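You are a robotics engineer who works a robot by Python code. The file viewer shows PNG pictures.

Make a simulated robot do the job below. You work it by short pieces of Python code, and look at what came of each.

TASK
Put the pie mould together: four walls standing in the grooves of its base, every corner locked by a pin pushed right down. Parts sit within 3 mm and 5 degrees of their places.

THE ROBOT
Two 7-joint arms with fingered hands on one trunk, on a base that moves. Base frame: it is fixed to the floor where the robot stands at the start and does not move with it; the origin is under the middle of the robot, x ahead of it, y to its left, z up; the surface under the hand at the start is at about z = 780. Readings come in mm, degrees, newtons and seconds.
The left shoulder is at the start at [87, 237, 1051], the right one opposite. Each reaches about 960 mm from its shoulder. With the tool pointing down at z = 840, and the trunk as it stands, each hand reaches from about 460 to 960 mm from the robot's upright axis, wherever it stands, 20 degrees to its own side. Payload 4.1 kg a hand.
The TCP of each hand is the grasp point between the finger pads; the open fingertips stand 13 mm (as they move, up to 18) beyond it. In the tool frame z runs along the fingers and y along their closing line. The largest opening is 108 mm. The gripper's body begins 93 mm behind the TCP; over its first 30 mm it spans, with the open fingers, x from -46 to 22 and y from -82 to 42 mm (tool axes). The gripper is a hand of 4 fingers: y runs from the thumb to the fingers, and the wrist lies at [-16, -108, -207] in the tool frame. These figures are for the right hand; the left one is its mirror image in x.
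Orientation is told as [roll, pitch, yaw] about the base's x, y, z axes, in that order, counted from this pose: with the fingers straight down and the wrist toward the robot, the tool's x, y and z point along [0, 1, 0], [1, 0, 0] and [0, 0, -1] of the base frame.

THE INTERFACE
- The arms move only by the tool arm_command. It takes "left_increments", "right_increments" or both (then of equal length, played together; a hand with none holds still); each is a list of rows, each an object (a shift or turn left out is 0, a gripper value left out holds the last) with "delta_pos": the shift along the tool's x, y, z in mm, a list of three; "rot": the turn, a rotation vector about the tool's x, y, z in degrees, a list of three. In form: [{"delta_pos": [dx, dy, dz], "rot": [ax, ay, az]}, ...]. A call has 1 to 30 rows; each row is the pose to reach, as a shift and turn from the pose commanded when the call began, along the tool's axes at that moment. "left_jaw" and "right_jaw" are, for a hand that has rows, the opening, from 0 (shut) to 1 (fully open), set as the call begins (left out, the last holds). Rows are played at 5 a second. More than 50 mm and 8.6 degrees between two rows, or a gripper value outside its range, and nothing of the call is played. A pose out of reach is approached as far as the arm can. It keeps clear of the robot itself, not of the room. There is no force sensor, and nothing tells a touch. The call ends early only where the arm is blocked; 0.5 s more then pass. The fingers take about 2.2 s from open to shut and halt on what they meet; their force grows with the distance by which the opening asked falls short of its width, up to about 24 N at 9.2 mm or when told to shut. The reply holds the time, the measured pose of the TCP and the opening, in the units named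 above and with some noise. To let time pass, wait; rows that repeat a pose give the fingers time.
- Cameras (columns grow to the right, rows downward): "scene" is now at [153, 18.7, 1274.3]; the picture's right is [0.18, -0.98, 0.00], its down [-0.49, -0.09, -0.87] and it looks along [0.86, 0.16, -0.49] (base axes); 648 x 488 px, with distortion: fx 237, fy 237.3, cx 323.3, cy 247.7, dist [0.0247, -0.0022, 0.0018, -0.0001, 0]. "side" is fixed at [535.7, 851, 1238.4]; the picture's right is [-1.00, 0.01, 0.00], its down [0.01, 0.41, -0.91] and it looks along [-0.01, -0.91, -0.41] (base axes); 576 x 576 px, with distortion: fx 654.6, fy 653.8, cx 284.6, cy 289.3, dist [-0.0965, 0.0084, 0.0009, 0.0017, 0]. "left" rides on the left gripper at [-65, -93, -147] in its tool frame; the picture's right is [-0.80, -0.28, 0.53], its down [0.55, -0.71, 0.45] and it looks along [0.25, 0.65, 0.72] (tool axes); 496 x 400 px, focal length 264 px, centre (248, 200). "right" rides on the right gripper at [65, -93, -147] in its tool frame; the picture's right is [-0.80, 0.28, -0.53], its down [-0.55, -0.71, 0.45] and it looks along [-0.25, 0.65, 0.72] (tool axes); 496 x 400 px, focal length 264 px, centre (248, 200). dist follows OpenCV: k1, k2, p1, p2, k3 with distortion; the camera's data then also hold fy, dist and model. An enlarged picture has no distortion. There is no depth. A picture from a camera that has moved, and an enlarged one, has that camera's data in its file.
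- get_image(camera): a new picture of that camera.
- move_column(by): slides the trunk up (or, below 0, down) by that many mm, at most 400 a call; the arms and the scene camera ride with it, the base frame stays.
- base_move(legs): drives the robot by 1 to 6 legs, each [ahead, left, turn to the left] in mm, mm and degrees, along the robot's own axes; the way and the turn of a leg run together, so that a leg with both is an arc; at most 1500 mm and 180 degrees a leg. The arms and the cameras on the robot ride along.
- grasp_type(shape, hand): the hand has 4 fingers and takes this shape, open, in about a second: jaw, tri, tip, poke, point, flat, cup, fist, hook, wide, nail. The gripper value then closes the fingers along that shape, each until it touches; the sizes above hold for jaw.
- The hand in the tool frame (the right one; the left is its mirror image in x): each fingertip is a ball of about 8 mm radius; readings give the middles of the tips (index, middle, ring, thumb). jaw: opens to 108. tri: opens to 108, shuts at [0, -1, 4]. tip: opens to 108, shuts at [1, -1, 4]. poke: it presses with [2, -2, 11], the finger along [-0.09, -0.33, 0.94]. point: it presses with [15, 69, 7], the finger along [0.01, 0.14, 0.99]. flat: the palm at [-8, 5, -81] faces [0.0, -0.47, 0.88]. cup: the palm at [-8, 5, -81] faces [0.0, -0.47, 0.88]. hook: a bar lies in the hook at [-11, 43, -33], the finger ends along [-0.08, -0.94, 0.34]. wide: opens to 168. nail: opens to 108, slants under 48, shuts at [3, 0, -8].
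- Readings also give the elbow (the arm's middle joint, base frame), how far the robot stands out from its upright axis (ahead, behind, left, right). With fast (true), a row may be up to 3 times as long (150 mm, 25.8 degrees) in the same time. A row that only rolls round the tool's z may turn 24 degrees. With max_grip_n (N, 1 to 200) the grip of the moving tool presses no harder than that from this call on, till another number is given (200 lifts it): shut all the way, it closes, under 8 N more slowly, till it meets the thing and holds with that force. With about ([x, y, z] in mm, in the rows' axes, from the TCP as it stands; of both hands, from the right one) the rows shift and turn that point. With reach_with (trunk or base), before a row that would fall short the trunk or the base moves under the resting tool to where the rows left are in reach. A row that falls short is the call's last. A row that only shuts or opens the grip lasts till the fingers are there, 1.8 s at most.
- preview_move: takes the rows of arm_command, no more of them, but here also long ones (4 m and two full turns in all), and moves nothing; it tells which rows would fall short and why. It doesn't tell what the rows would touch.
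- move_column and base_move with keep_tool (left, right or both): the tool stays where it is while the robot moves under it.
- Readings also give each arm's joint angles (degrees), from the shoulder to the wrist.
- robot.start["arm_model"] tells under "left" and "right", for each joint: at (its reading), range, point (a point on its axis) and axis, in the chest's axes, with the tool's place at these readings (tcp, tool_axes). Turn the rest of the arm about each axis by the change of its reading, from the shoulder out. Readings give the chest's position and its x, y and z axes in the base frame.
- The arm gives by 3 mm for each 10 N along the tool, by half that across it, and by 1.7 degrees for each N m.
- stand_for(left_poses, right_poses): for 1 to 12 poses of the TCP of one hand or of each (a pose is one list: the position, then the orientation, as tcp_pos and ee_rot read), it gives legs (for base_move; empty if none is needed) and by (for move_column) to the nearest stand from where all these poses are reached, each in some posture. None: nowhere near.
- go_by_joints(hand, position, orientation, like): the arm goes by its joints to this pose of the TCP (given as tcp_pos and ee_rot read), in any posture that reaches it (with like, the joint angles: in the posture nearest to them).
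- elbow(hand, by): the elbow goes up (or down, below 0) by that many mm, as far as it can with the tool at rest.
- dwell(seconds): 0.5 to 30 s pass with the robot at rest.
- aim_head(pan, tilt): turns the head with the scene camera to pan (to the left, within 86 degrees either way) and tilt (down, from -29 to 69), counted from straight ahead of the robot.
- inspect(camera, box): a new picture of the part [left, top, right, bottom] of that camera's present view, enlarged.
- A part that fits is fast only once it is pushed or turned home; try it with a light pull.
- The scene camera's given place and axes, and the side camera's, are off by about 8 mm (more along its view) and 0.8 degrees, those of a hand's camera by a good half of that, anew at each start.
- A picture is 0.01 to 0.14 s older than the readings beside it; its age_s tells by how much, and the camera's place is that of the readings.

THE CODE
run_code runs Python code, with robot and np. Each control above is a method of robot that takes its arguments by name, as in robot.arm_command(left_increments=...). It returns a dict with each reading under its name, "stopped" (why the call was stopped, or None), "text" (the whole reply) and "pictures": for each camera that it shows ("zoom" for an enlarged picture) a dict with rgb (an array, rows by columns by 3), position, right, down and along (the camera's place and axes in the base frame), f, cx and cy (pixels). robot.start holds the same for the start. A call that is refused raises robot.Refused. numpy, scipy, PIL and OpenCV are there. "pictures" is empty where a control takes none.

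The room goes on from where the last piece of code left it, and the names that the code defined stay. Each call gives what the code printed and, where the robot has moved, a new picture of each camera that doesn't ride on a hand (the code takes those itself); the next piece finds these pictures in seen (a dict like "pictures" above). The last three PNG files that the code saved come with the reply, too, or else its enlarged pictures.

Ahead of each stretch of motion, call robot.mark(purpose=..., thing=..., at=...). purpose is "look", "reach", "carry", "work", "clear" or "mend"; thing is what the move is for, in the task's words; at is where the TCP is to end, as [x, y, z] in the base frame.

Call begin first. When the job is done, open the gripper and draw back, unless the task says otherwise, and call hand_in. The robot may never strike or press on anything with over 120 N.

Request:
begin()

```text
The code runs in /workdir/runs/start0.
time_s: 0.0
left_tcp_pos: [565.9, 366.8, 1045.8]
left_ee_rot: [0.0, 0.2, 0.0]
left_width: 107.4
left_shape: jaw
left_fingertips: [[-9.0, 61.1, 4.1], [10.4, 61.6, 3.5], [27.6, 62.2, -0.1], [7.3, -60.5, 2.1]]
left_joint angles: [50.0, 74.2, -9.8, 125.7, 75.7, -102.5, 51.0]
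left_elbow: [270.3, 570.4, 1036.6]
right_tcp_pos: [539.4, -160.5, 1089.7]
right_ee_rot: [-0.1, 0.1, 0.0]
right_width: 107.5
right_shape: jaw
right_fingertips: [[8.5, 60.5, 3.2], [-9.7, 61.7, 4.0], [-27.8, 61.7, 0.0], [-6.6, -60.5, 1.6]]
right_joint angles: [90.7, 64.0, -42.8, 109.3, -100.0, 103.3, -118.5]
right_elbow: [367.2, -476.5, 1166.2]
trunk travel left (down, up): [-550.0, 390.0]
robot x, y, heading: [2.7, 2.8, -0.2]
stands out: [648.0, 289.0, 657.0, 555.0]
chest position: [3.9, 0.6, 1042.4]
chest axes: [[1.0, 0.0, -0.0038], [0.0, 1.0, -0.0007], [0.0038, 0.0007, 1.0]]
head pan, tilt: [10.3, 29.3]
at 0 s; pictures: scene, side
```

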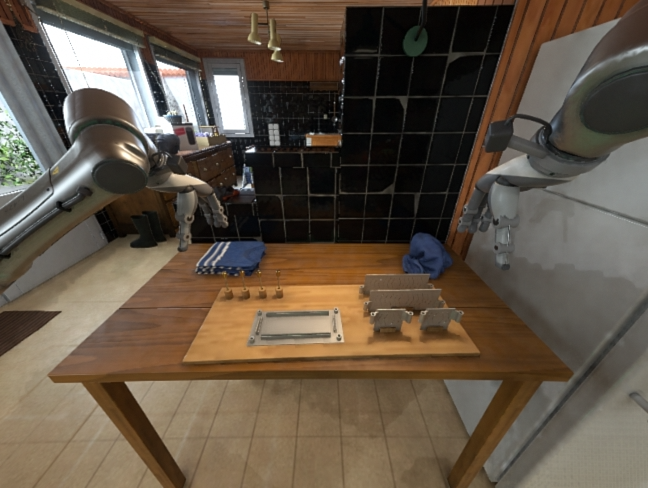

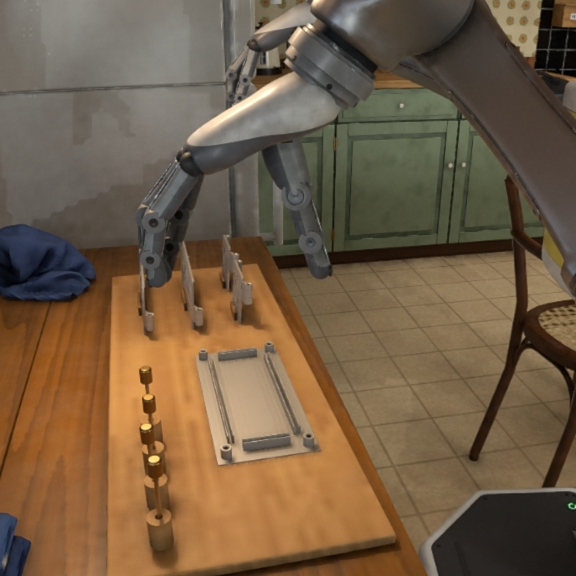

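```python
import os, json
from PIL import Image
print(robot.start.keys())
print(robot.start['arm_model'])
def save(p,name):
    Image.fromarray(np.asarray(p['rgb']).astype(np.uint8)).save(name)
def info(p):
    return {k:(v if k!='rgb' else np.asarray(v).shape) for k,v in p.items()}
print(info(robot.start['pictures']['scene']))
r=robot.inspect(camera='scene',box=[235,285,355,365]); z1=r['pictures']['zoom']; print(info(z1)); save(z1,'a.png')
r=robot.inspect(camera='scene',box=[350,260,475,350]); z2=r['pictures']['zoom']; save(z2,'b.png')
r=robot.inspect(camera='scene',box=[205,255,305,320]); z3=r['pictures']['zoom']; save(z3,'c.png')
```

```text
dict_keys(['stopped', 'text', 'time_s', 'left_tcp_pos', 'left_ee_rot', 'left_width', 'left_shape', 'left_fingertips', 'left_joint angles', 'left_elbow', 'right_tcp_pos', 'right_ee_rot', 'right_width', 'right_shape', 'right_fingertips', 'right_joint angles', 'right_elbow', 'trunk travel left (down, up)', 'robot x, y, heading', 'stands out', 'chest position', 'chest axes', 'head pan, tilt', 'pictures', 'arm_model'])
{'left': {'at': [50.03, 74.15, -9.8, 125.73, 75.73, -102.49, 51.04], 'range': [[-66.0, 170.0], [-23.0, 147.0], [-147.0, 147.0], [2.0, 144.0], [-164.0, 164.0], [-115.0, 115.0], [-172.0, 172.0]], 'point': [[66.1, 165.0, 0.7], [82.7, 236.3, 8.2], [130.7, 340.1, -1.5], [266.1, 573.6, -5.0], [328.2, 511.2, 61.5], [448.5, 381.6, 214.4], [481.9, 381.7, 170.7]], 'axis': [[0.0011, -0.9551, -0.2961], [0.6396, -0.227, 0.7344], [-0.4181, -0.9044, 0.0847], [0.5267, -0.3173, -0.7886], [-0.3566, 0.7596, -0.5438], [-0.618, -0.6284, -0.4725], [-0.607, -0.0007, 0.7947]], 'slides': [False, False, False, False, False, False, False], 'tcp': [558.1, 365.6, 8.1], 'tool_axes': [[0.0, 1.0, 0.0008], [1.0, 0.0, 0.0065], [0.0065, 0.0008, -1.0]]},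 'right': {'at': [90.72, 63.97, -42.78, 109.33, -100.01, 103.28, -118.53], 'range': [[-66.0, 170.0], [-23.0, 147.0], [-147.0, 147.0], [2.0, 144.0], [-164.0, 164.0], [-115.0, 115.0], [-172.0, 172.0]], 'point': [[66.1, -166.3, 0.4], [87.7, -233.4, 21.5], [166.3, -313.1, 47.4], [364.8, -478.2, 125.9], [414.5, -401.6, 187.8], [420.6, -178.5, 257.4], [454.0, -178.5, 213.7]], 'axis': [[-0.0011, -0.9555, 0.2949], [0.0161, -0.2949, -0.9554], [0.6839, -0.6938, 0.2256], [-0.5463, -0.282, 0.7887], [0.2299, 0.855, 0.465], [-0.6982, 0.4777, -0.5332], [0.6071, 0.0003, -0.7947]], 'slides': [False, False, False, False, False, False, False], 'tcp': [530.2, -162.3, 51.1], 'tool_axes': [[0.0, 1.0, 0.0003], [1.0, 0.0, 0.0066], [0.0066, 0.0003, -1.0]]}}
{'position': array([ 153. ,   18.7, 1274.3]), 'right': array([ 0.1785, -0.9839,  0.    ]), 'down': array([-0.4854, -0.088 , -0.8699]), 'along': array([ 0.8559,  0.1553, -0.4933]), 'f': 237.0, 'cx': 323.3, 'cy': 247.7, 'fy': 237.3, 'dist': array([ 0.0247, -0.0022,  0.0018, -0.0001,  0.    ]), 'model': 'radial', 'age_s': 0.044, 'rgb': (488, 648, 3)}
{'position': array([ 153. ,   18.7, 1274.3]), 'right': array([ 0.1785, -0.9839,  0.    ]), 'down': array([-0.4854, -0.088 , -0.8699]), 'along': array([ 0.8559,  0.1553, -0.4933]), 'f': 1285.3, 'cx': 476.4, 'cy': -171.6, 'age_s': 0.044, 'rgb': (488, 648, 3)}
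at 0 s; pictures: a.png, b.png, c.png
```

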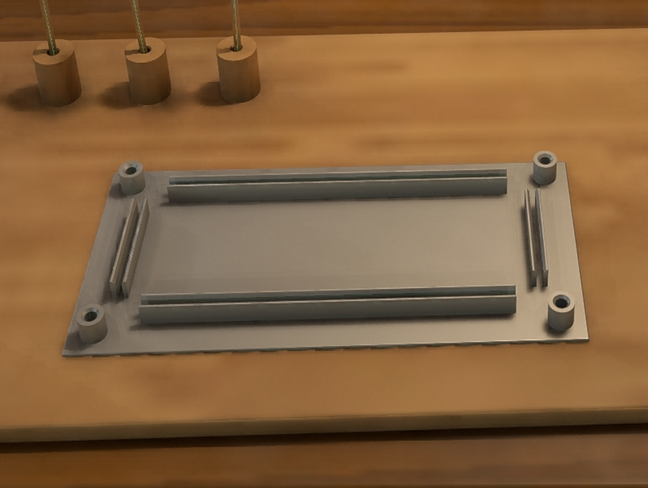

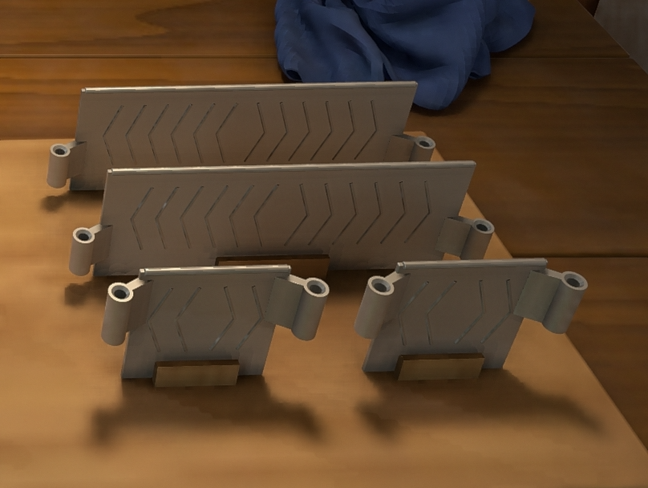

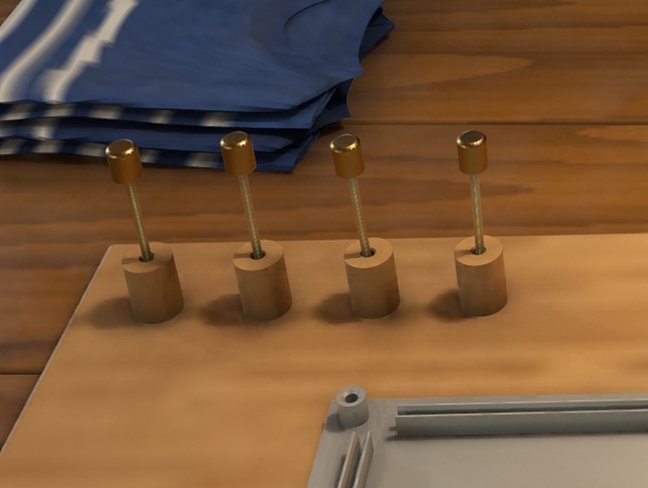

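```python
r=robot.inspect(camera='side',box=[185,330,335,480]); s1=r['pictures']['zoom']; print(info(s1)); save(s1,'a.png')
r=robot.inspect(camera='side',box=[125,215,275,365]); s2=r['pictures']['zoom']; save(s2,'b.png')
r=robot.inspect(camera='side',box=[60,355,260,555]); s3=r['pictures']['zoom']; save(s3,'c.png')
```

```text
{'position': array([ 535.7,  851. , 1238.4]), 'right': array([-0.9999,  0.0147,  0.    ]), 'down': array([ 0.0061,  0.4111, -0.9116]), 'along': array([-0.0134, -0.9115, -0.4112]), 'f': 2477.7, 'cx': 382.7, 'cy': -154.4, 'age_s': 0.031, 'rgb': (576, 576, 3)}
at 0 s; pictures: a.png, b.png, c.png
```

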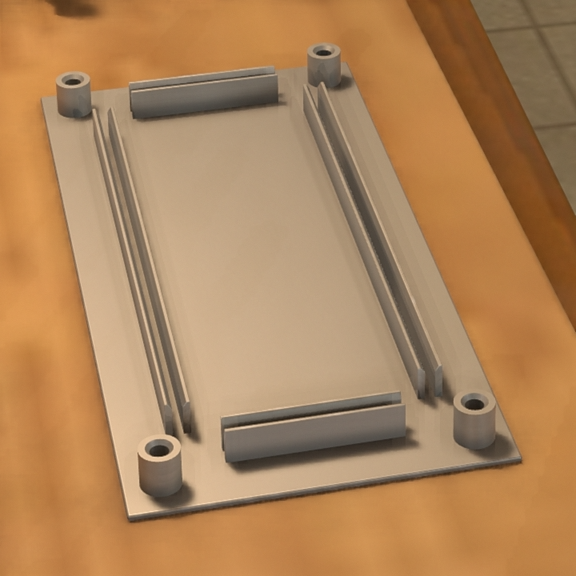

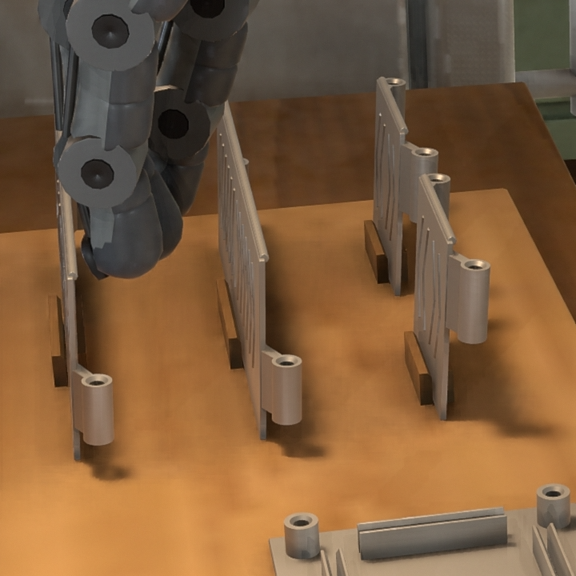

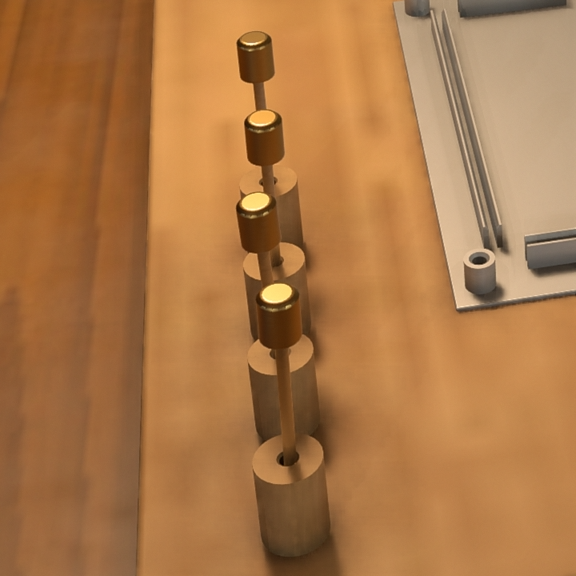

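```python
r=robot.get_image(camera='left'); L0=r['pictures']['left']; print(info(L0)); save(L0,'a.png'); print(r['text'])
r=robot.get_image(camera='right'); R0=r['pictures']['right']; print(info(R0)); save(R0,'b.png')
```

```text
{'position': array([ 473.7,  302.7, 1194.3]), 'right': array([-0.2838, -0.7983, -0.5311]), 'down': array([-0.7055,  0.549 , -0.4481]), 'along': array([ 0.6493,  0.2476, -0.7191]), 'f': 264.4, 'cx': 248.0, 'cy': 200.0, 'age_s': 0.037, 'rgb': (400, 496, 3)}
taken
{'position': array([ 445.2,  -95.6, 1237.3]), 'right': array([ 0.2847, -0.7976,  0.5318]), 'down': array([-0.7058, -0.5498, -0.4467]), 'along': array([ 0.6486, -0.2482, -0.7195]), 'f': 264.4, 'cx': 248.0, 'cy': 200.0, 'age_s': 0.038, 'rgb': (400, 496, 3)}
at 0 s; pictures: a.png, b.png
```

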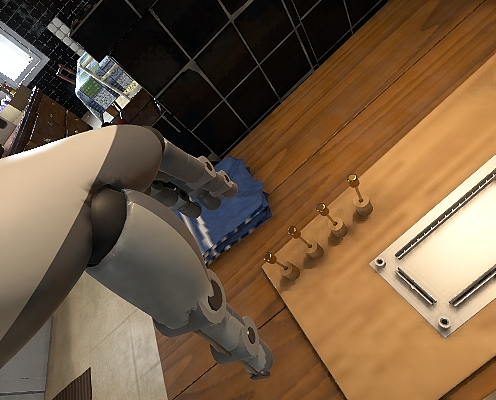

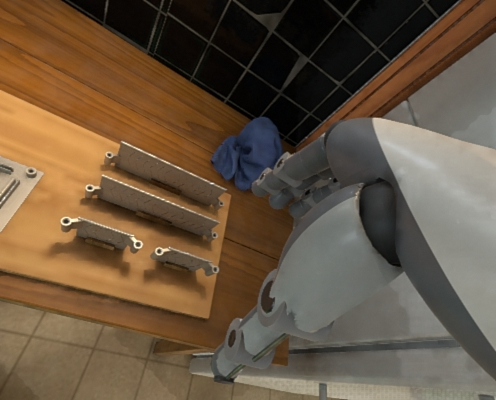

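```python
r=robot.inspect(camera='right',box=[50,125,240,290]); R1=r['pictures']['zoom']; print(info(R1)); save(R1,'a.png')
r=robot.inspect(camera='left',box=[350,160,496,345]); L1=r['pictures']['zoom']; print(info(L1)); save(L1,'b.png')
r=robot.inspect(camera='left',box=[255,160,395,295]); L2=r['pictures']['zoom']; print(info(L2)); save(L2,'c.png')
```

```text
{'position': array([ 445.2,  -95.6, 1237.3]), 'right': array([ 0.2847, -0.7976,  0.5318]), 'down': array([-0.7058, -0.5498, -0.4467]), 'along': array([ 0.6486, -0.2482, -0.7195]), 'f': 640.9, 'cx': 497.7, 'cy': 181.8, 'age_s': 0.038, 'rgb': (400, 496, 3)}
{'position': array([ 473.7,  302.7, 1194.3]), 'right': array([-0.2838, -0.7983, -0.5311]), 'down': array([-0.7055,  0.549 , -0.4481]), 'along': array([ 0.6493,  0.2476, -0.7191]), 'f': 571.6, 'cx': -40.2, 'cy': 86.5, 'age_s': 0.037, 'rgb': (400, 496, 3)}
{'position': array([ 473.7,  302.7, 1194.3]), 'right': array([-0.2838, -0.7983, -0.5311]), 'down': array([-0.7055,  0.549 , -0.4481]), 'along': array([ 0.6493,  0.2476, -0.7191]), 'f': 783.3, 'cx': 19.9, 'cy': 118.5, 'age_s': 0.037, 'rgb': (400, 496, 3)}
at 0 s; pictures: a.png, b.png, c.png
```

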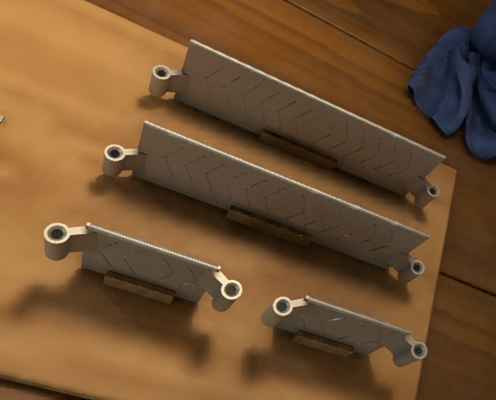

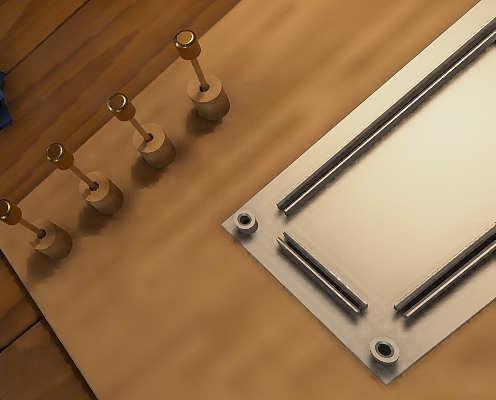

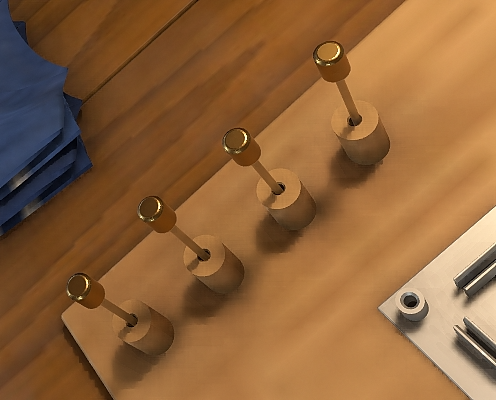

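```python
from scipy.spatial.transform import Rotation as Rot
from scipy.optimize import least_squares
np.set_printoptions(precision=2,suppress=True,linewidth=160)
def camRT(p,d=None):
    R=np.array([p['right'],p['down'],p['along']],float).T
    u,_,vt=np.linalg.svd(R); R=u@vt
    t=np.array(p['position'],float)
    if d is not None:
        t=t+R@d[:3]; R=R@Rot.from_rotvec(np.radians(d[3:])).as_matrix()
    return R,t
def proj(p,X,d=None):
    R,t=camRT(p,d); q=(np.atleast_2d(X)-t)@R
    x=q[:,0]/q[:,2]; y=q[:,1]/q[:,2]
    if 'dist' in p:
        k1,k2,p1,p2,k3=p['dist']; r2=x*x+y*y; s=1+k1*r2+k2*r2**2+k3*r2**3
        x,y=x*s+2*p1*x*y+p2*(r2+2*x*x), y*s+p1*(r2+2*y*y)+2*p2*x*y
    return np.stack([p['cx']+p['f']*x,p['cy']+p.get('fy',p['f'])*y],1)
def ray(p,uv,d=None):
    R,t=camRT(p,d); v=R@np.array([(uv[0]-p['cx'])/p['f'],(uv[1]-p['cy'])/p['f'],1]); return t,v/np.linalg.norm(v)
def tri(rays):
    A=np.zeros((3,3));b=np.zeros(3)
    for t,v in rays:
        M=np.eye(3)-np.outer(v,v);A+=M;b+=M@t
    X=np.linalg.solve(A,b)
    return X,[float(np.linalg.norm(np.cross(X-t,v))) for t,v in rays]
def onz(p,uv,z,d=None):
    t,v=ray(p,uv,d); return t+v*(z-t[2])/v[2]
OBS=[]
def add(cam,p,**k):
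    for n,uv in k.items(): OBS.append((cam,p,n,np.array(uv,float)))
add('scene',z1,sFL=(131,168),sFR=(545,159),sNL=(90,315),sNR=(560,302),cFR=(566,162),cNL=(62,354),cNR=(589,340))
add('side',s1,sFR=(73,79),sNR=(324,50),sFL=(159,447),sNL=(474,402),cFR=(41,97),cNR=(349,64),cFL=(128,517),cNL=(522,459))
add('left',L1,sFL=(245,219),sNL=(384,349),cFL=(220,225),cNL=(387,384))
add('scene',z2,AkL=(59,149),AkR=(425,143),BkL=(82,234),BkR=(483,227),CkL=(120,291),CkR=(316,286),DkL=(381,284),DkR=(573,279),AtL=(83,89),AtR=(417,83),BtL=(107,169),BtR=(475,162),CtL=(141,269),CtR=(290,266),DtL=(400,263),DtR=(547,259))
add('side',s2,AkL=(97,380),BkL=(286,360),CkL=(474,264),CkR=(437,178),DkL=(424,152),DkR=(394,81),AtL=(72,276),BtL=(264,258),CtL=(451,240),CtR=(424,176),DtL=(404,132),DtR=(381,78))
add('right',R1,AkL=(161,72),AkR=(433,190),BkL=(114,153),BkR=(417,267),CkL=(56,233),CkR=(231,289),DkL=(283,305),DkR=(419,350),AtL=(191,40),AtR=(445,157),BtL=(145,122),BtR=(430,237),CtL=(88,224),CtR=(219,268),DtL=(306,298),DtR=(410,332))
add('scene',z3,P1=(121,147),P2=(235,139),P3=(345,142),P4=(471,138),H1=(147,255),H2=(259,252),H3=(369,249),H4=(479,246))
add('side',s3,P1=(278,293),P2=(256,202),P3=(263,118),P4=(254,39),H1=(288,459),H2=(280,353),H3=(274,261),H4=(268,181))
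add('left',L2,P1=(79,286),P2=(150,208),P3=(235,140),P4=(327,53),H1=(131,320),H2=(204,255),H3=(279,188),H4=(354,120),sFL=(409,300),cFL=(378,307))
CAMS=['scene','side','left','right']
PRI={'scene':[5,5,7,.5,.5,.5],'side':[5,5,7,.5,.5,.5],'left':[3,3,4,.3,.3,.3],'right':[3,3,4,.3,.3,.3]}
def BA(extra=None,verbose=True):
    names=sorted({o[2] for o in OBS}); names=[n for n in names if sum(o[2]==n for o in OBS)>1]
    X0=[tri([ray(o[1],o[3]) for o in OBS if o[2]==n])[0] for n in names]
    def unpack(x):
        return {c:x[6*i:6*i+6] for i,c in enumerate(CAMS)},{n:x[24+3*i:27+3*i] for i,n in enumerate(names)}
    def res(x):
        D,P=unpack(x); r=[]
        for c,p,n,uv in OBS:
            if n in P: r+=list((proj(p,P[n],D[c])[0]-uv)/1.2)
        for c in CAMS: r+=list(D[c]/PRI[c])
        if extra: r+=list(extra(D,P))
        return np.array(r)
    s=least_squares(res,np.r_[np.zeros(24),np.ravel(X0)],loss='soft_l1',f_scale=2)
    D,P=unpack(s.x)
    if verbose:
        print('rms',np.sqrt(np.mean(s.fun**2)))
        for c in D: print(c,D[c])
        for n in P: print(n,P[n])
    return D,P
def lvl(D,P):
    r=[]
    for g in (['sFL','sFR','sNL','sNR'],['cFL','cFR','cNL','cNR'],['AkL','AkR','BkL','BkR'],['CkL','CkR','DkL','DkR'],['H1','H2','H3','H4'],['AtL','AtR','BtL','BtR','CtL','CtR','DtL','DtR']):
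        z=np.array([P[n][2] for n in g]); r+=list((z-z.mean())/0.3)
    return r
D,P=BA(lvl)
d=lambda a,b:np.linalg.norm(P[a]-P[b])
ang=lambda a,b:np.degrees(np.arctan2(*(P[a]-P[b])[:2]*[-1,1]))
for a,b in [('sFL','sFR'),('sNL','sNR'),('sFL','sNL'),('sFR','sNR'),('AkL','AkR'),('BkL','BkR'),('CkL','CkR'),('DkL','DkR'),('AtL','AtR'),('BtL','BtR'),('CtL','CtR'),('DtL','DtR')]: print(a,b,round(d(a,b),1),round(ang(a,b),1))
```

```text
rms 0.4324420100757909
scene [-10.94  -1.64  -5.78   0.26  -0.26   0.01]
side [-1.82 -2.74 -2.74  0.05 -0.17  0.02]
left [ 3.02  0.65 -1.5   0.01  0.06  0.03]
right [ 0.56 -0.8   4.49 -0.01 -0.2   0.08]
AkL [719.66  20.96 830.76]
AkR [ 763.57 -185.54  830.74]
AtL [727.29  11.13 868.89]
AtR [ 766.95 -174.04  868.93]
BkL [650.99   5.78 830.82]
BkR [ 694.8  -200.78  830.73]
BtL [658.42  -3.65 869.  ]
BtR [ 698.49 -189.44  868.95]
CkL [579.75 -10.27 863.11]
CkR [598.75 -98.74 863.13]
CtL [589.17 -19.58 869.  ]
CtR [603.35 -86.78 868.93]
DkL [ 605.7 -128.4  863.1]
DkR [ 624.44 -216.31  863.25]
DtL [ 614.43 -137.15  868.92]
DtR [ 629.23 -204.71  869.02]
H1 [645.04 412.27 823.05]
H2 [656.   362.61 823.  ]
H3 [666.64 313.07 823.06]
H4 [677.54 263.92 823.11]
P1 [643.04 409.73 885.79]
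P2 [658.13 363.68 885.6 ]
P3 [664.64 314.98 885.65]
P4 [677.63 261.34 885.41]
cFL [601.74 305.74 793.94]
cFR [651.72  75.3  793.92]
cNL [491.8  281.77 793.85]
cNR [541.28  51.72 793.86]
sFL [593.69 292.   806.88]
sFR [638.54  85.02 806.82]
sNL [504.95 272.67 806.73]
sNR [549.79  65.78 806.88]
sFL sFR 211.8 12.2
sNL sNR 211.7 12.2
sFL sNL 90.8 -77.7
sFR sNR 90.8 -77.8
AkL AkR 211.1 12.0
BkL BkR 211.2 12.0
CkL CkR 90.5 12.1
DkL DkR 89.9 12.0
AtL AtR 189.4 12.1
BtL BtR 190.1 12.2
CtL CtR 68.7 11.9
DtL DtR 69.2 12.4
at 0 s; pictures: none, as the robot has not moved
```

```python
r=robot.inspect(camera='side',box=[208,395,304,491]); s4=r['pictures']['zoom']; save(s4,'a.png')
r=robot.inspect(camera='side',box=[170,245,266,341]); s5=r['pictures']['zoom']; save(s5,'b.png')
r=robot.inspect(camera='scene',box=[360,285,440,345]); z5=r['pictures']['zoom']; save(z5,'c.png')
for p in (s4,s5,z5): print(p['f'],p['cx'],p['cy'])
```

```text
3846.3 458.6 -623.1
3906.7 686.9 265.8
1933.7 -297.6 -300.4
at 0 s; pictures: a.png, b.png, c.png
```

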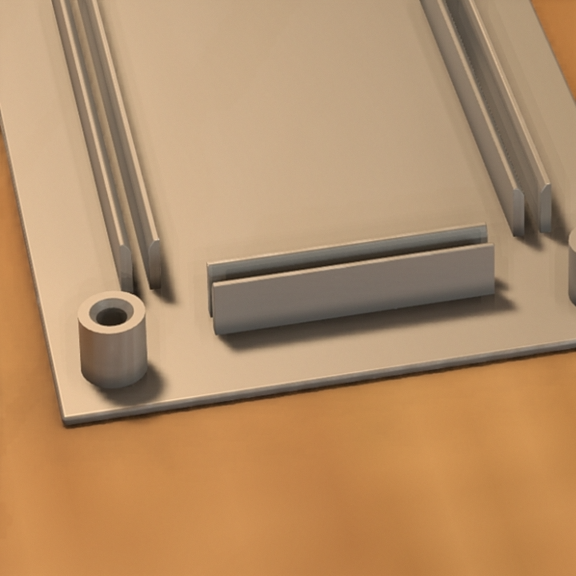

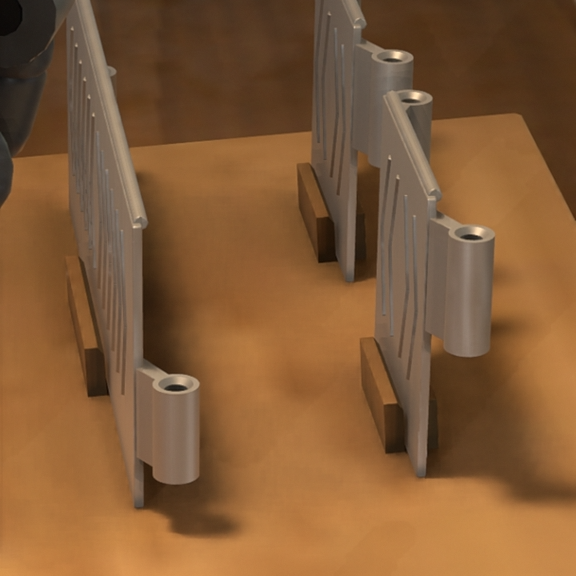

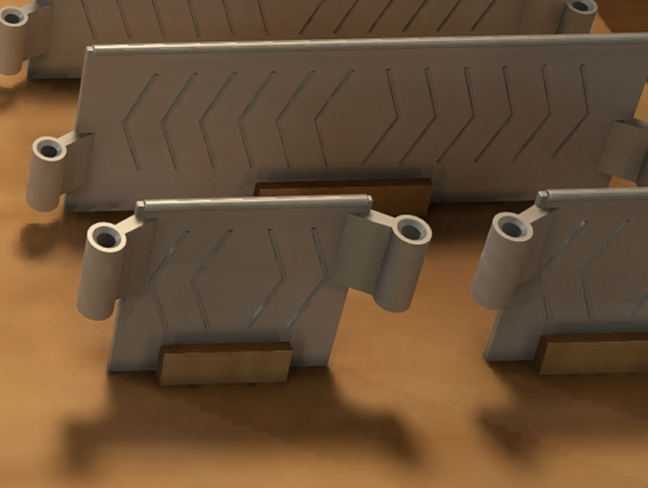

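```python
def frame(P):
    c=np.mean([P[n] for n in ['sFL','sFR','sNL','sNR']],0)
    u=(P['sFL']-P['sFR']+P['sNL']-P['sNR']); th=np.arctan2(-u[0],u[1])
    return c,th
C0,TH=frame(P); print(C0,np.degrees(TH))
def toB(X):
    q=np.array(X)-C0; return np.array([q[0]*np.cos(TH)+q[1]*np.sin(TH),-q[0]*np.sin(TH)+q[1]*np.cos(TH),X[2]])
def frB(v,u,z): return np.array([C0[0]+v*np.cos(TH)-u*np.sin(TH),C0[1]+v*np.sin(TH)+u*np.cos(TH),z])
for n in P: print(n,toB(P[n]))
ds=D['side']
for nm,uv in dict(o1=(119,290),o2=(133,290),i1=(149,288),i2=(162,287),ni1=(513,236),ni2=(525,235),no1=(539,233),no2=(551,232),sh1=(217,334),sh2=(494,294),sh3=(210,316)).items(): print(nm,toB(onz(s4,uv,793.9,ds)))
for nm,uv in dict(o=(120,246),i=(158,240),ni=(515,189),no=(548,184),sh1=(214,283),sh2=(494,244),sh3=(207,264),sh4=(486,225)).items(): print('top',nm,toB(onz(s4,uv,805,ds)))
for nm,uv in dict(a=(78,311),b=(145,311),c=(89,311),d=(134,311),e=(96,316),f=(127,316)).items(): print('sock',nm,toB(onz(s4,uv,806.8,ds)))
def onplane(p,uv,d,axis,val):
    t,v=ray(p,uv,d); a=toB(t); b=toB(t+v)-a; return a+b*(val-a[axis])/b[axis]
uB=toB(P['BtL'])[1]; uC=toB(P['CtL'])[1]
for nm,uv in dict(b1=(134,506),b2=(144,506),t1=(133,228),t2=(142,228),rim=(142,221)).items(): print('B',nm,onplane(s5,uv,ds,1,uB))
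for nm,uv in dict(b1=(417,476),b2=(427,476),t1=(428,200),t2=(436,200),rim=(437,194)).items(): print('C',nm,onplane(s5,uv,ds,1,uC))
for nm,uv in dict(top=(176,383),bot=(176,474),l=(153,383),r=(200,383)).items(): print('Bk',nm,onplane(s5,uv,ds,1,toB(P['BkL'])[1]))
for nm,uv in dict(top=(471,233),bot=(466,347),l=(448,233),r=(495,233)).items(): print('Ck',nm,onplane(s5,uv,ds,1,toB(P['CkL'])[1]))
for nm,uv in dict(l=(257,296),r=(300,296),bot=(281,339),sl=(276,400),sr=(290,400)).items(): print('pin',nm,onplane(s3,uv,ds,1,toB(P['P1'])[1]))
print('holder', onplane(s3,(295,535),ds,1,toB(P['H1'])[1]))
```

```text
[571.74 178.87 806.83] 12.226923972415255
AkL [ 111.11 -185.65  830.76]
AkR [ 110.3  -396.77  830.74]
AtL [ 116.5  -196.87  868.89]
AtR [ 116.04 -386.25  868.93]
BkL [  40.8  -185.94  830.82]
BkR [  39.86 -397.09  830.73]
BtL [  46.06 -196.73  869.  ]
BtR [  45.87 -386.79  868.95]
CkL [ -32.24 -186.54  863.11]
CkR [ -32.39 -277.03  863.13]
CtL [ -24.99 -197.64  869.  ]
CtR [ -25.37 -266.31  868.93]
DkL [ -31.89 -307.49  863.1 ]
DkR [ -32.19 -397.37  863.25]
DtL [ -25.21 -317.89  868.92]
DtR [ -25.06 -387.05  869.02]
H1 [121.07 212.58 823.05]
H2 [121.26 161.73 823.  ]
H3 [121.16 111.06 823.06]
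H4 [121.41  60.72 823.11]
P1 [118.57 210.53 885.79]
P2 [123.57 162.33 885.6 ]
P3 [119.61 113.35 885.65]
P4 [120.95  58.18 885.41]
cFL [ 56.19 117.64 793.94]
cFR [  56.23 -118.16  793.92]
cNL [-56.34 117.5  793.85]
cNR [ -56.7  -117.81  793.86]
sFL [ 45.41 105.92 806.88]
sFR [  45.41 -105.86  806.82]
sNL [-45.41 105.82 806.73]
sNR [ -45.41 -105.87  806.88]
o1 [ 41.24  83.44 793.9 ]
o2 [ 38.7   84.03 793.9 ]
i1 [ 35.71  84.11 793.9 ]
i2 [ 33.31  84.36 793.9 ]
ni1 [-33.98  84.09 793.9 ]
ni2 [-36.28  84.3  793.9 ]
no1 [-39.01  84.3  793.9 ]
no2 [-41.31  84.52 793.9 ]
sh1 [ 25.64 100.23 793.9 ]
sh2 [-26.41 100.33 793.9 ]
sh3 [ 26.02  94.81 793.9 ]
top o [ 40.86  85.05 805.  ]
top i [ 33.76  84.85 805.  ]
top ni [-34.21  84.56 805.  ]
top no [-40.65  84.44 805.  ]
top sh1 [ 25.8   99.74 805.  ]
top sh2 [-26.45 100.03 805.  ]
top sh3 [ 26.12  93.95 805.  ]
top sh4 [-26.34  94.12 805.  ]
sock a [ 51.22 104.5  806.8 ]
sock b [ 39.52 107.21 806.8 ]
sock c [ 49.3  104.94 806.8 ]
sock d [ 41.44 106.76 806.8 ]
sock e [ 48.28 106.63 806.8 ]
sock f [ 42.87 107.88 806.8 ]
B b1 [  51.89 -196.73  793.5 ]
B b2 [  49.46 -196.73  793.21]
B t1 [  47.71 -196.73  867.84]
B t2 [  45.58 -196.73  867.63]
B rim [  45.47 -196.73  869.44]
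C b1 [ -18.74 -197.64  793.08]
C b2 [ -21.26 -197.64  792.79]
C t1 [ -23.7  -197.64  867.75]
C t2 [ -25.66 -197.64  867.56]
C rim [ -25.95 -197.64  869.12]
Bk top [  40.65 -185.94  831.05]
Bk bot [  41.99 -185.94  806.62]
Bk l [  46.13 -185.94  831.65]
Bk r [  34.91 -185.94  830.42]
Ck top [ -32.2  -186.54  862.91]
Ck bot [ -30.22 -186.54  832.71]
Ck l [ -26.6  -186.54  863.47]
Ck r [ -38.06 -186.54  862.33]
pin l [124.94 210.53 885.96]
pin r [112.31 210.53 883.65]
pin bot [119.24 210.53 868.53]
pin sl [122.69 210.53 845.28]
pin sr [118.46 210.53 844.42]
holder [121.27 212.58 790.98]
at 0 s; pictures: none, as the robot has not moved
```

```python
AM=robot.start['arm_model']
RREF=np.array([[0,1,0],[1,0,0],[0,0,-1]],float).T
def Rof(rpy): return Rot.from_euler('xyz',rpy,degrees=True).as_matrix()@RREF
def rpyof(R): return Rot.from_matrix(R@RREF.T).as_euler('xyz',degrees=True)
CH_p=np.array(robot.start['chest position']); CH_R=np.array(robot.start['chest axes']).T
def FK(h,q,dz=0,full=False):
    m=AM[h]; R=np.eye(3); t=np.zeros(3); pts=[]; axs=[]
    for i in range(7):
        a=np.array(m['axis'][i]);a=a/np.linalg.norm(a); p=np.array(m['point'][i])
        pts.append(CH_R@(R@p+t)+CH_p+[0,0,dz]); axs.append(CH_R@R@a)
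        Ri=Rot.from_rotvec(a*np.radians(q[i]-m['at'][i])).as_matrix()
        t=t+R@(p-Ri@p); R=R@Ri
    X=CH_R@(R@np.array(m['tcp'])+t)+CH_p+[0,0,dz]; RR=CH_R@R@np.array(m['tool_axes']).T
    return (X,RR,np.array(pts),np.array(axs)) if full else (X,RR)
def IK(h,X,R,q0,dz=0,it=60,margin=3):
    rg=np.array(AM[h]['range']); lo=rg[:,0]+margin; hi=rg[:,1]-margin; q=np.clip(np.array(q0,float),lo,hi)
    for k in range(it):
        x,r,pts,axs=FK(h,q,dz,True)
        e=np.r_[X-x,200*Rot.from_matrix(R@r.T).as_rotvec()]
        if np.linalg.norm(e)<0.2: break
        J=np.vstack([np.cross(axs,x-pts).T,200*axs.T])
        n=np.linalg.norm(e); ee=e*min(1,80/n)
        free=np.ones(7,bool)
        for _ in range(3):
            Jf=J*free; dq=np.degrees(Jf.T@np.linalg.solve(Jf@Jf.T+100*np.eye(6),ee))
            bad=((q+dq<lo)|(q+dq>hi))&free&((q<=lo+1e-6)|(q>=hi-1e-6))
            if not bad.any(): break
            free&=~bad
        q=np.clip(q+dq,lo,hi)
    return q,np.linalg.norm(e)
for h in ('left','right'): print(FK(h,AM[h]['at'])[0])
def rows_to(cur,poses):
    X0,R0_=cur
    return [dict(delta_pos=[float(v) for v in R0_.T@(np.array(X)-X0)],rot=[float(v) for v in np.degrees(Rot.from_matrix(R0_.T@R).as_rotvec())]) for X,R in poses]
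S=robot.start
def cur(h,S_=None):
    s=S_ or S
    return np.array(s[h+'_tcp_pos'],float),Rof(s[h+'_ee_rot'])
rng=np.random.default_rng(0)
def sols(h,X,yaw,n=25,dz=0,R=None):
    rg=np.array(AM[h]['range']); out=[]
    for k in range(n):
        q,e=IK(h,np.array(X,float),Rof([0,0,yaw]) if R is None else R,rng.uniform(rg[:,0],rg[:,1]),dz)
        if e<0.5:
            out.append((np.min(np.minimum(q-rg[:,0],rg[:,1]-q)),q,FK(h,q,dz,True)[2][3]))
    return sorted(out,key=lambda o:-o[0])
for h in ('right','left'):
  for nm,X in (('A',(747,-81,855)),('B',(678,-96,855)),('Gfar',(608,187,855))):
    for yaw in (12,192):
        o=sols(h,X,yaw,15); print(h,nm,yaw,len(o),[(round(a[0]),a[1].round(),a[2].round()) for a in o[:2]])
```

```text
[ 562.03  366.21 1048.12]
[ 534.29 -161.66 1091.6 ]
right A 12 5 [(35, array([ 67.,  37., -54.,  96.,  47., -80.,  54.]), array([ 437., -375.,  968.])), (31, array([  79.,   43.,  -61.,   76., -117.,   68., -141.]), array([ 445., -385., 1047.]))]
right A 192 0 []
right B 12 8 [(31, array([ 74.,  51., -70., 113.,  52., -74.,  70.]), array([ 417., -437., 1037.])), (30, array([ 63.,  44., -54., 112.,  46., -85.,  61.]), array([ 414., -419.,  961.]))]
right B 192 2 [(3, array([ 103.,   17., -108.,   39.,  141., -112., -154.]), array([ 467., -177., 1128.])), (3, array([ 103.,   17., -108.,   39.,  141., -112., -154.]), array([ 467., -177., 1128.]))]
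right Gfar 12 6 [(37, array([ 118.,   16., -110.,   99.,   69.,  -52.,  109.]), array([ 432., -145., 1225.])), (16, array([ 133.,    6., -131.,   76.,  -66.,   31., -105.]), array([ 372.,  -67., 1277.]))]
right Gfar 192 0 []
left A 12 8 [(42, array([ 101.,   19.,  -90.,   55., -107.,   70., -105.]), array([ 468.,  189., 1131.])), (21, array([ 78.,  12., -60.,  75.,  36., -94.,  80.]), array([465., 195., 978.]))]
left A 192 0 []
left B 12 5 [(41, array([ 113.,   19., -106.,   70.,  -95.,   64.,  -90.]), array([ 447.,  173., 1202.])), (26, array([  91.,   20.,  -69.,   72., -126.,   89.,  -99.]), array([ 475.,  217., 1076.]))]
left B 192 0 []
left Gfar 12 7 [(33, array([  85.,   64.,  -76.,  111., -119.,   78.,  -98.]), array([ 376.,  484., 1123.])), (29, array([ 116.,   59., -118.,  110., -109.,   54.,  -85.]), array([ 370.,  416., 1258.]))]
left Gfar 192 7 [(14, array([  94.,   45., -104.,   61.,  -42.,  101.,   39.]), array([ 444.,  374., 1126.])), (10, array([ 89.,  45., -94.,  60., -49., 105.,  42.]), array([ 444.,  381., 1102.]))]
at 0 s; pictures: none, as the robot has not moved
```

```python
def pv(h,poses):
    r=robot.preview_move(**{h+'_increments':rows_to(cur(h),poses)}); print(r['text']); return r
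A=np.array([747,-81,855.]); G=np.array([608,187,855.]); up=np.array([0,0,100.])
for sgn in (-1,1):
    poses=[(A+up,Rof([0,0,12])),(A,Rof([0,0,12])),(A+up,Rof([0,0,12]))]+[(A+up+(G-A)*min(1,k/4),Rof([0,0,12+sgn*30*k])) for k in range(1,7)]+[(G,Rof([0,0,12+sgn*180]))]
    print('sgn',sgn); r=pv('left',poses)
B=np.array([678,-96,855.]); Gn=np.array([535,171,855.]); Dd=np.array([622,-171,855.]); Gr=np.array([592,84,855.])
R12=Rof([0,0,12])
r=pv('right',[(B+up,R12),(B,R12),(B+up,R12),(Gn+up,R12),(Gn,R12),(Gn+up,R12),(Dd+up,R12),(Dd,R12),(Dd+up,R12),(Gr+up,Rof([0,0,102])),(Gr,Rof([0,0,102]))])
print({k:v for k,v in r.items() if k not in('text','pictures')})
```

```text
sgn -1
every row is in reach
left fingertips at the last pose, as now bent (base frame): [[546.0, 183.0, 852.0], [549.0, 164.0, 852.0], [553.0, 146.0, 856.0], [669.0, 192.0, 855.0]]
sgn 1
left hand would fall short: row 8, 9 (row 8: joint 3, 5, 7 at its end (1 is at the shoulder); short by 2.0 mm and 16.0 degrees; another posture of the arm reaches the last pose; with reach_with the robot looks for a place from which the rows are in reach)
left fingertips at the last pose, as now bent (base frame): [[546.0, 183.0, 852.0], [549.0, 164.0, 852.0], [553.0, 146.0, 856.0], [669.0, 192.0, 855.0]]
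right hand would fall short: row 10, 11 (row 10: joint 7 at its end (1 is at the shoulder); short by 145.0 mm and 51.0 degrees; another posture of the arm reaches the last pose; with reach_with the robot looks for a place from which the rows are in reach)
right fingertips at the last pose, as now bent (base frame): [[569.0, 141.0, 853.0], [587.0, 146.0, 853.0], [605.0, 150.0, 857.0], [610.0, 25.0, 854.0]]
{'stopped': None, 'right hand would fall short': 'row 10, 11 (row 10: joint 7 at its end (1 is at the shoulder); short by 145.0 mm and 51.0 degrees; another posture of the arm reaches the last pose; with reach_with the robot looks for a place from which the rows are in reach)', 'right fingertips at the last pose, as now bent (base frame)': [[569.0, 141.0, 853.0], [587.0, 146.0, 853.0], [605.0, 150.0, 857.0], [610.0, 25.0, 854.0]]}
at 0 s; pictures: scene, side
```

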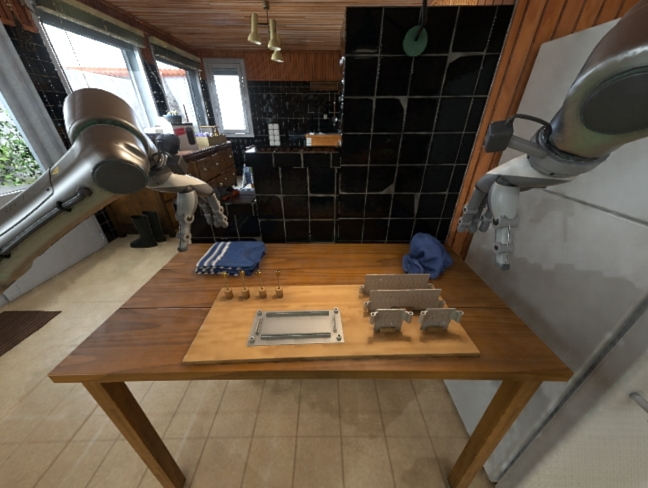

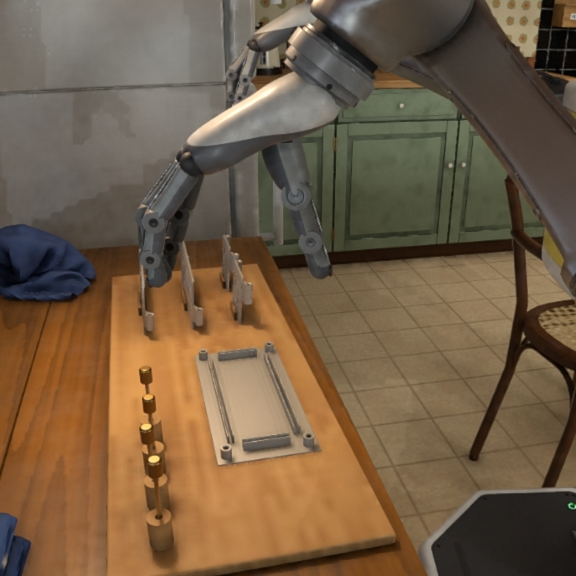

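```python
Cc=np.array([596,-53,855.]); Gl=np.array([551,274,855.])
r=pv('left',[(Dd+up,R12),(Dd,R12),(Dd+up,R12),((Gr+Dd)/2+up,Rof([0,0,57])),(Gr+up,Rof([0,0,102])),(Gr,Rof([0,0,102])),(Gr+up,Rof([0,0,102])),(Cc+up,R12),(Cc,R12),(Cc+up,R12),(Gl+up,Rof([0,0,-78])),(Gl,Rof([0,0,-78]))])
robot.mark(purpose='reach',thing='near long wall',at=[678,-96,855])
r=robot.grasp_type(shape='tri',hand='right'); print(r['text']); S=r
```

```text
left hand would fall short: row 1, 2, 3, 4, 5 (row 1: the arm would meet the other arm; short by 84.0 mm and 2.0 degrees; another posture of the arm reaches the last pose; with reach_with the robot looks for a place from which the rows are in reach)
left fingertips at the last pose, as now bent (base frame): [[554.0, 212.0, 852.0], [573.0, 215.0, 852.0], [591.0, 219.0, 856.0], [545.0, 335.0, 854.0]]
time_s: 0.9
left_tcp_pos: [566.0, 367.3, 1045.7]
left_ee_rot: [-0.1, 0.2, 0.0]
left_width: 107.4
left_shape: jaw
left_fingertips: [[-9.0, 61.1, 4.1], [10.4, 61.6, 3.5], [27.6, 62.2, -0.1], [7.3, -60.5, 2.1]]
left_joint angles: [50.0, 74.2, -9.8, 125.6, 75.8, -102.5, 51.0]
left_elbow: [270.3, 570.4, 1036.6]
right_tcp_pos: [539.8, -161.0, 1090.0]
right_ee_rot: [-0.1, 0.1, 0.0]
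right_width: 105.5
right_shape: tri
right_fingertips: [[10.7, 61.7, 4.4], [-9.7, 61.7, 4.0], [-27.0, -7.7, -58.5], [-6.6, -60.5, 1.6]]
right_joint angles: [90.7, 64.0, -42.8, 109.2, -100.0, 103.3, -118.7]
right_elbow: [367.2, -476.5, 1166.2]
trunk travel left (down, up): [-550.0, 390.0]
robot x, y, heading: [2.7, 2.8, -0.2]
stands out: [648.0, 289.0, 657.0, 555.0]
chest position: [3.9, 0.6, 1042.4]
chest axes: [[1.0, 0.0, -0.0037], [0.0, 1.0, -0.0007], [0.0037, 0.0007, 1.0]]
head pan, tilt: [10.3, 29.3]
at 1 s; pictures: scene, side
```

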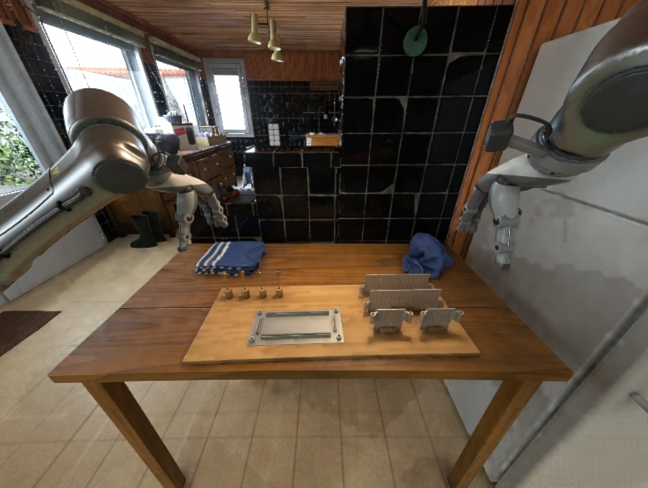

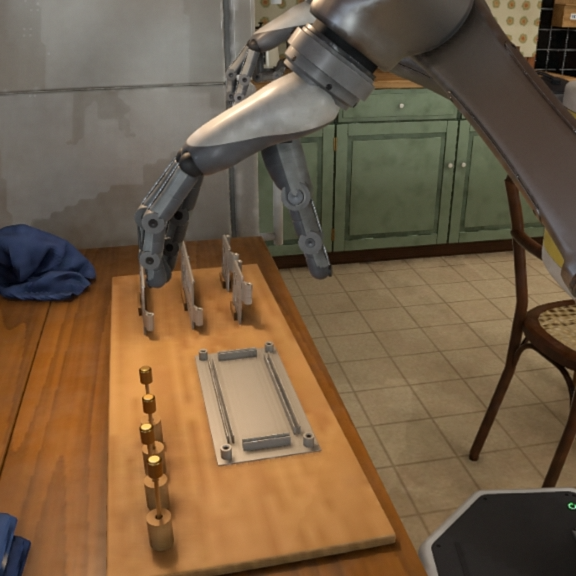

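```python
from scipy.spatial.transform import Slerp
CMD={'left':(np.array([566.0,367.0,1045.8]),Rof([-0.05,0.2,0])),'right':(np.array([539.6,-160.8,1089.9]),Rof([-0.1,0.1,0]))}
def path(start,wps,step=36,rstep=7.0,blend=25,nmin=2,ease=True,n=None):
    # smooth path through way points (corners rounded), eased speed
    pts=[start]+[(np.array(X,float),R) for X,R in wps]
    L=[0]
    for a,b in zip(pts,pts[1:]):
        L.append(L[-1]+max(np.linalg.norm(b[0]-a[0]),np.degrees(Rot.from_matrix(a[1].T@b[1]).magnitude())*step/rstep,1e-3))
    L=np.array(L); sl=Slerp(L,Rot.from_matrix([p[1] for p in pts])); PX=np.array([p[0] for p in pts])
    f=lambda s:np.array([np.interp(s,L,PX[:,k]) for k in range(3)])
    N=n or max(nmin,int(np.ceil(L[-1]/step+(2 if ease else 0))))
    w=np.ones(N)
    if ease and N>=4: w[0]=.35;w[1]=.75;w[-1]=.3;w[-2]=.7
    ss=np.cumsum(w)/w.sum()*L[-1]; out=[]
    for s in ss:
        s=min(s,L[-1]); b=min(blend,s,L[-1]-s)
        out.append((np.mean([f(s+t) for t in np.linspace(-b,b,9)],0),sl(s).as_matrix()))
    return out
def show(r,hs=('left','right')):
    for h in hs: print(h,r[h+'_tcp_pos'],r[h+'_ee_rot'],'cmd',CMD[h][0],rpyof(CMD[h][1]),'w',r[h+'_width'],'\n  tips',r[h+'_fingertips'],'q',r[h+'_joint angles'])
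    print('t',r['time_s'],'chest',r['chest position'],'stopped',r['stopped'],[ (k,v) for k,v in r.items() if 'short' in k])
def play(jaw=None,quiet=False,kw=None,**hp):
    global S
    n=max(len(v) for v in hp.values()); hp={h:list(v)+[v[-1]]*(n-len(v)) for h,v in hp.items()}
    i=0
    while i<n:
        a={h+'_increments':rows_to(CMD[h],v[i:i+30]) for h,v in hp.items()}
        if jaw and i==0: a.update({h+'_jaw':j for h,j in jaw.items()})
        r=robot.arm_command(**a,**(kw or {})); S=r
        for h,v in hp.items(): CMD[h]=v[min(i+30,n)-1]
        if r['stopped'] or 'short' in r['text']:
            print(r['text'])
            for h in hp: CMD[h]=cur(h,r)
            raise RuntimeError('stopped')
        i+=30
    if not quiet: show(r,list(hp))
    return r
def Ryaw(a): return Rof([0,0,np.degrees(TH)+a])
def zoom(cam,X,half,name=None):
    full=robot.get_image(camera=cam)['pictures'][cam]; H,W=np.asarray(full['rgb']).shape[:2]
    c=proj(full,X,D[cam])[0]; hx=half*W/H; 
    cx=np.clip(c[0],hx,W-hx); cy=np.clip(c[1],half,H-half)
    p=robot.inspect(camera=cam,box=[int(round(cx-hx)),int(round(cy-half)),int(round(cx+hx)),int(round(cy+half))])['pictures']['zoom']
    if name: save(p,name)
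    return p
robot.mark(purpose='reach',thing='near long wall',at=list(frB(50.5,-291.5,857)))
r=play(right=path(CMD['right'],[(frB(48,-291.5,960),Ryaw(0)),(frB(50.5,-291.5,900),Ryaw(0))]),jaw={'right':0.3})
R2=robot.get_image(camera='right')['pictures']['right']; save(R2,'a.png')
s6=zoom('side',frB(50,-291,880),60,'b.png'); z6=zoom('scene',frB(50,-291,870),45,'c.png')
```

```text
right [681.7, -96.3, 900.7] [0.0, -0.2, 12.5] cmd [682.83 -95.32 900.  ] [ 0.    0.   12.23] w 33.4 
  tips [[9.2, 24.4, 3.5], [-9.8, 23.9, 3.3], [-27.7, -8.4, -59.9], [-1.9, -24.2, 2.9]] q [78.4, 50.6, -56.7, 92.9, -115.7, 76.0, -134.1]
t 4.0 chest [4.7, 0.8, 1041.7] stopped None []
at 4 s; pictures: scene, side, a.png, b.png, c.png
```

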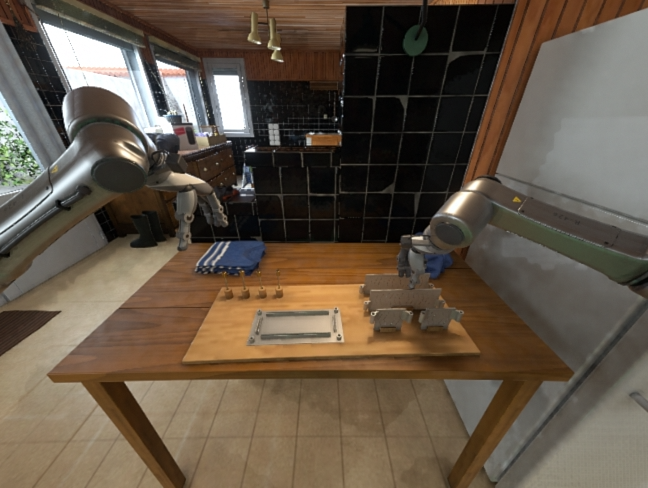

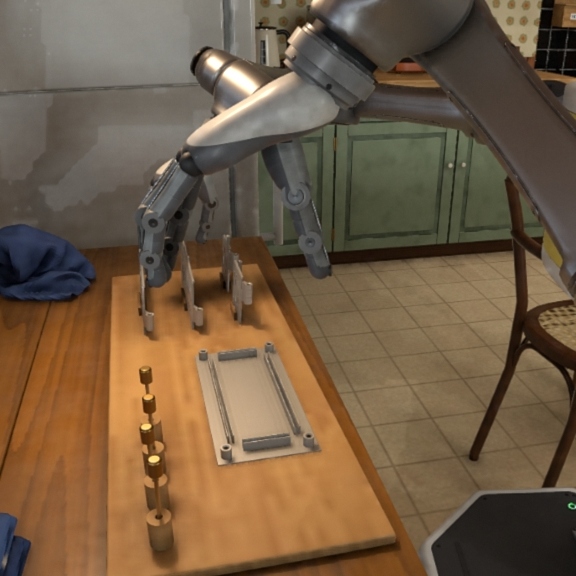

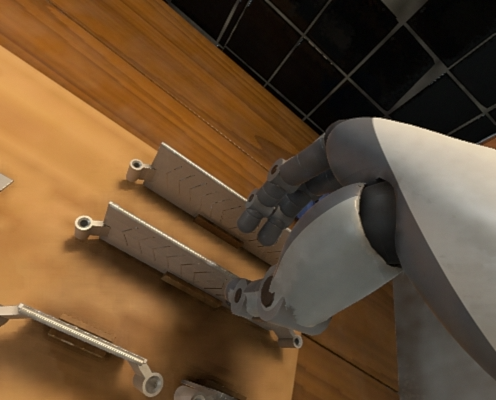

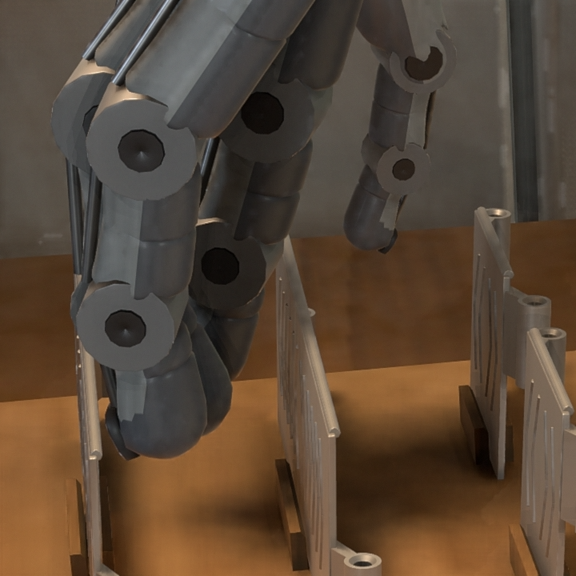

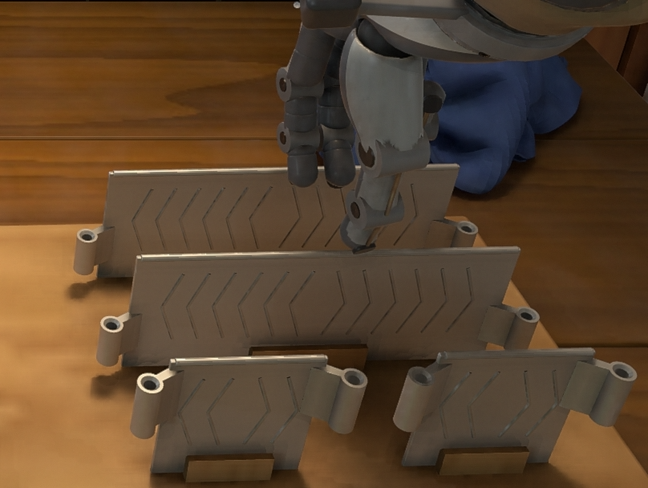

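```python
import cv2
def tipsW(h,r=None):
    r=r or S; X,R=cur(h,r); return np.array(r[h+'_fingertips'])@R.T+X
def overlay(p,cam,name,pts=(),balls=(),segs=(),scale=2,rad=8,grid=False):
    im=cv2.resize(np.asarray(p['rgb']).astype(np.uint8),None,fx=scale,fy=scale,interpolation=cv2.INTER_CUBIC)
    tp=lambda uv:tuple(int(round(((c+0.5)*scale-0.5)*8)) for c in uv)
    R,t=camRT(p,D[cam])
    for X in pts:
        if ((np.array(X)-t)@R)[2]>10:
            uv=proj(p,X,D[cam])[0]
            if np.abs(uv).max()<3000: cv2.circle(im,tp(uv),16,(255,0,0),-1,cv2.LINE_AA,3)
    for X in balls:
        uv=proj(p,X,D[cam])[0]; z=((X-t)@R)[2]
        if z>10 and np.abs(uv).max()<3000: cv2.circle(im,tp(uv),int(rad*p['f']/z*scale*8),(0,255,0),1,cv2.LINE_AA,3); cv2.circle(im,tp(uv),10,(0,255,0),-1,cv2.LINE_AA,3)
    for a,b in segs:
        ua,ub=proj(p,a,D[cam])[0],proj(p,b,D[cam])[0]
        if max(np.abs(ua).max(),np.abs(ub).max())<20000: cv2.line(im,tp(ua),tp(ub),(0,255,255),1,cv2.LINE_AA,3)
    Image.fromarray(im).save(name)
R3=robot.inspect(camera='right',box=[50,130,370,400])['pictures']['zoom']
S1=S
overlay(R3,'right','a.png',P.values(),tipsW('right'))
overlay(s6,'side','b.png',P.values(),np.r_[tipsW('right'),tipsW('left')])
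overlay(z6,'scene','c.png',P.values(),tipsW('right'))
```

```text
at 4 s; pictures: a.png, b.png, c.png
```

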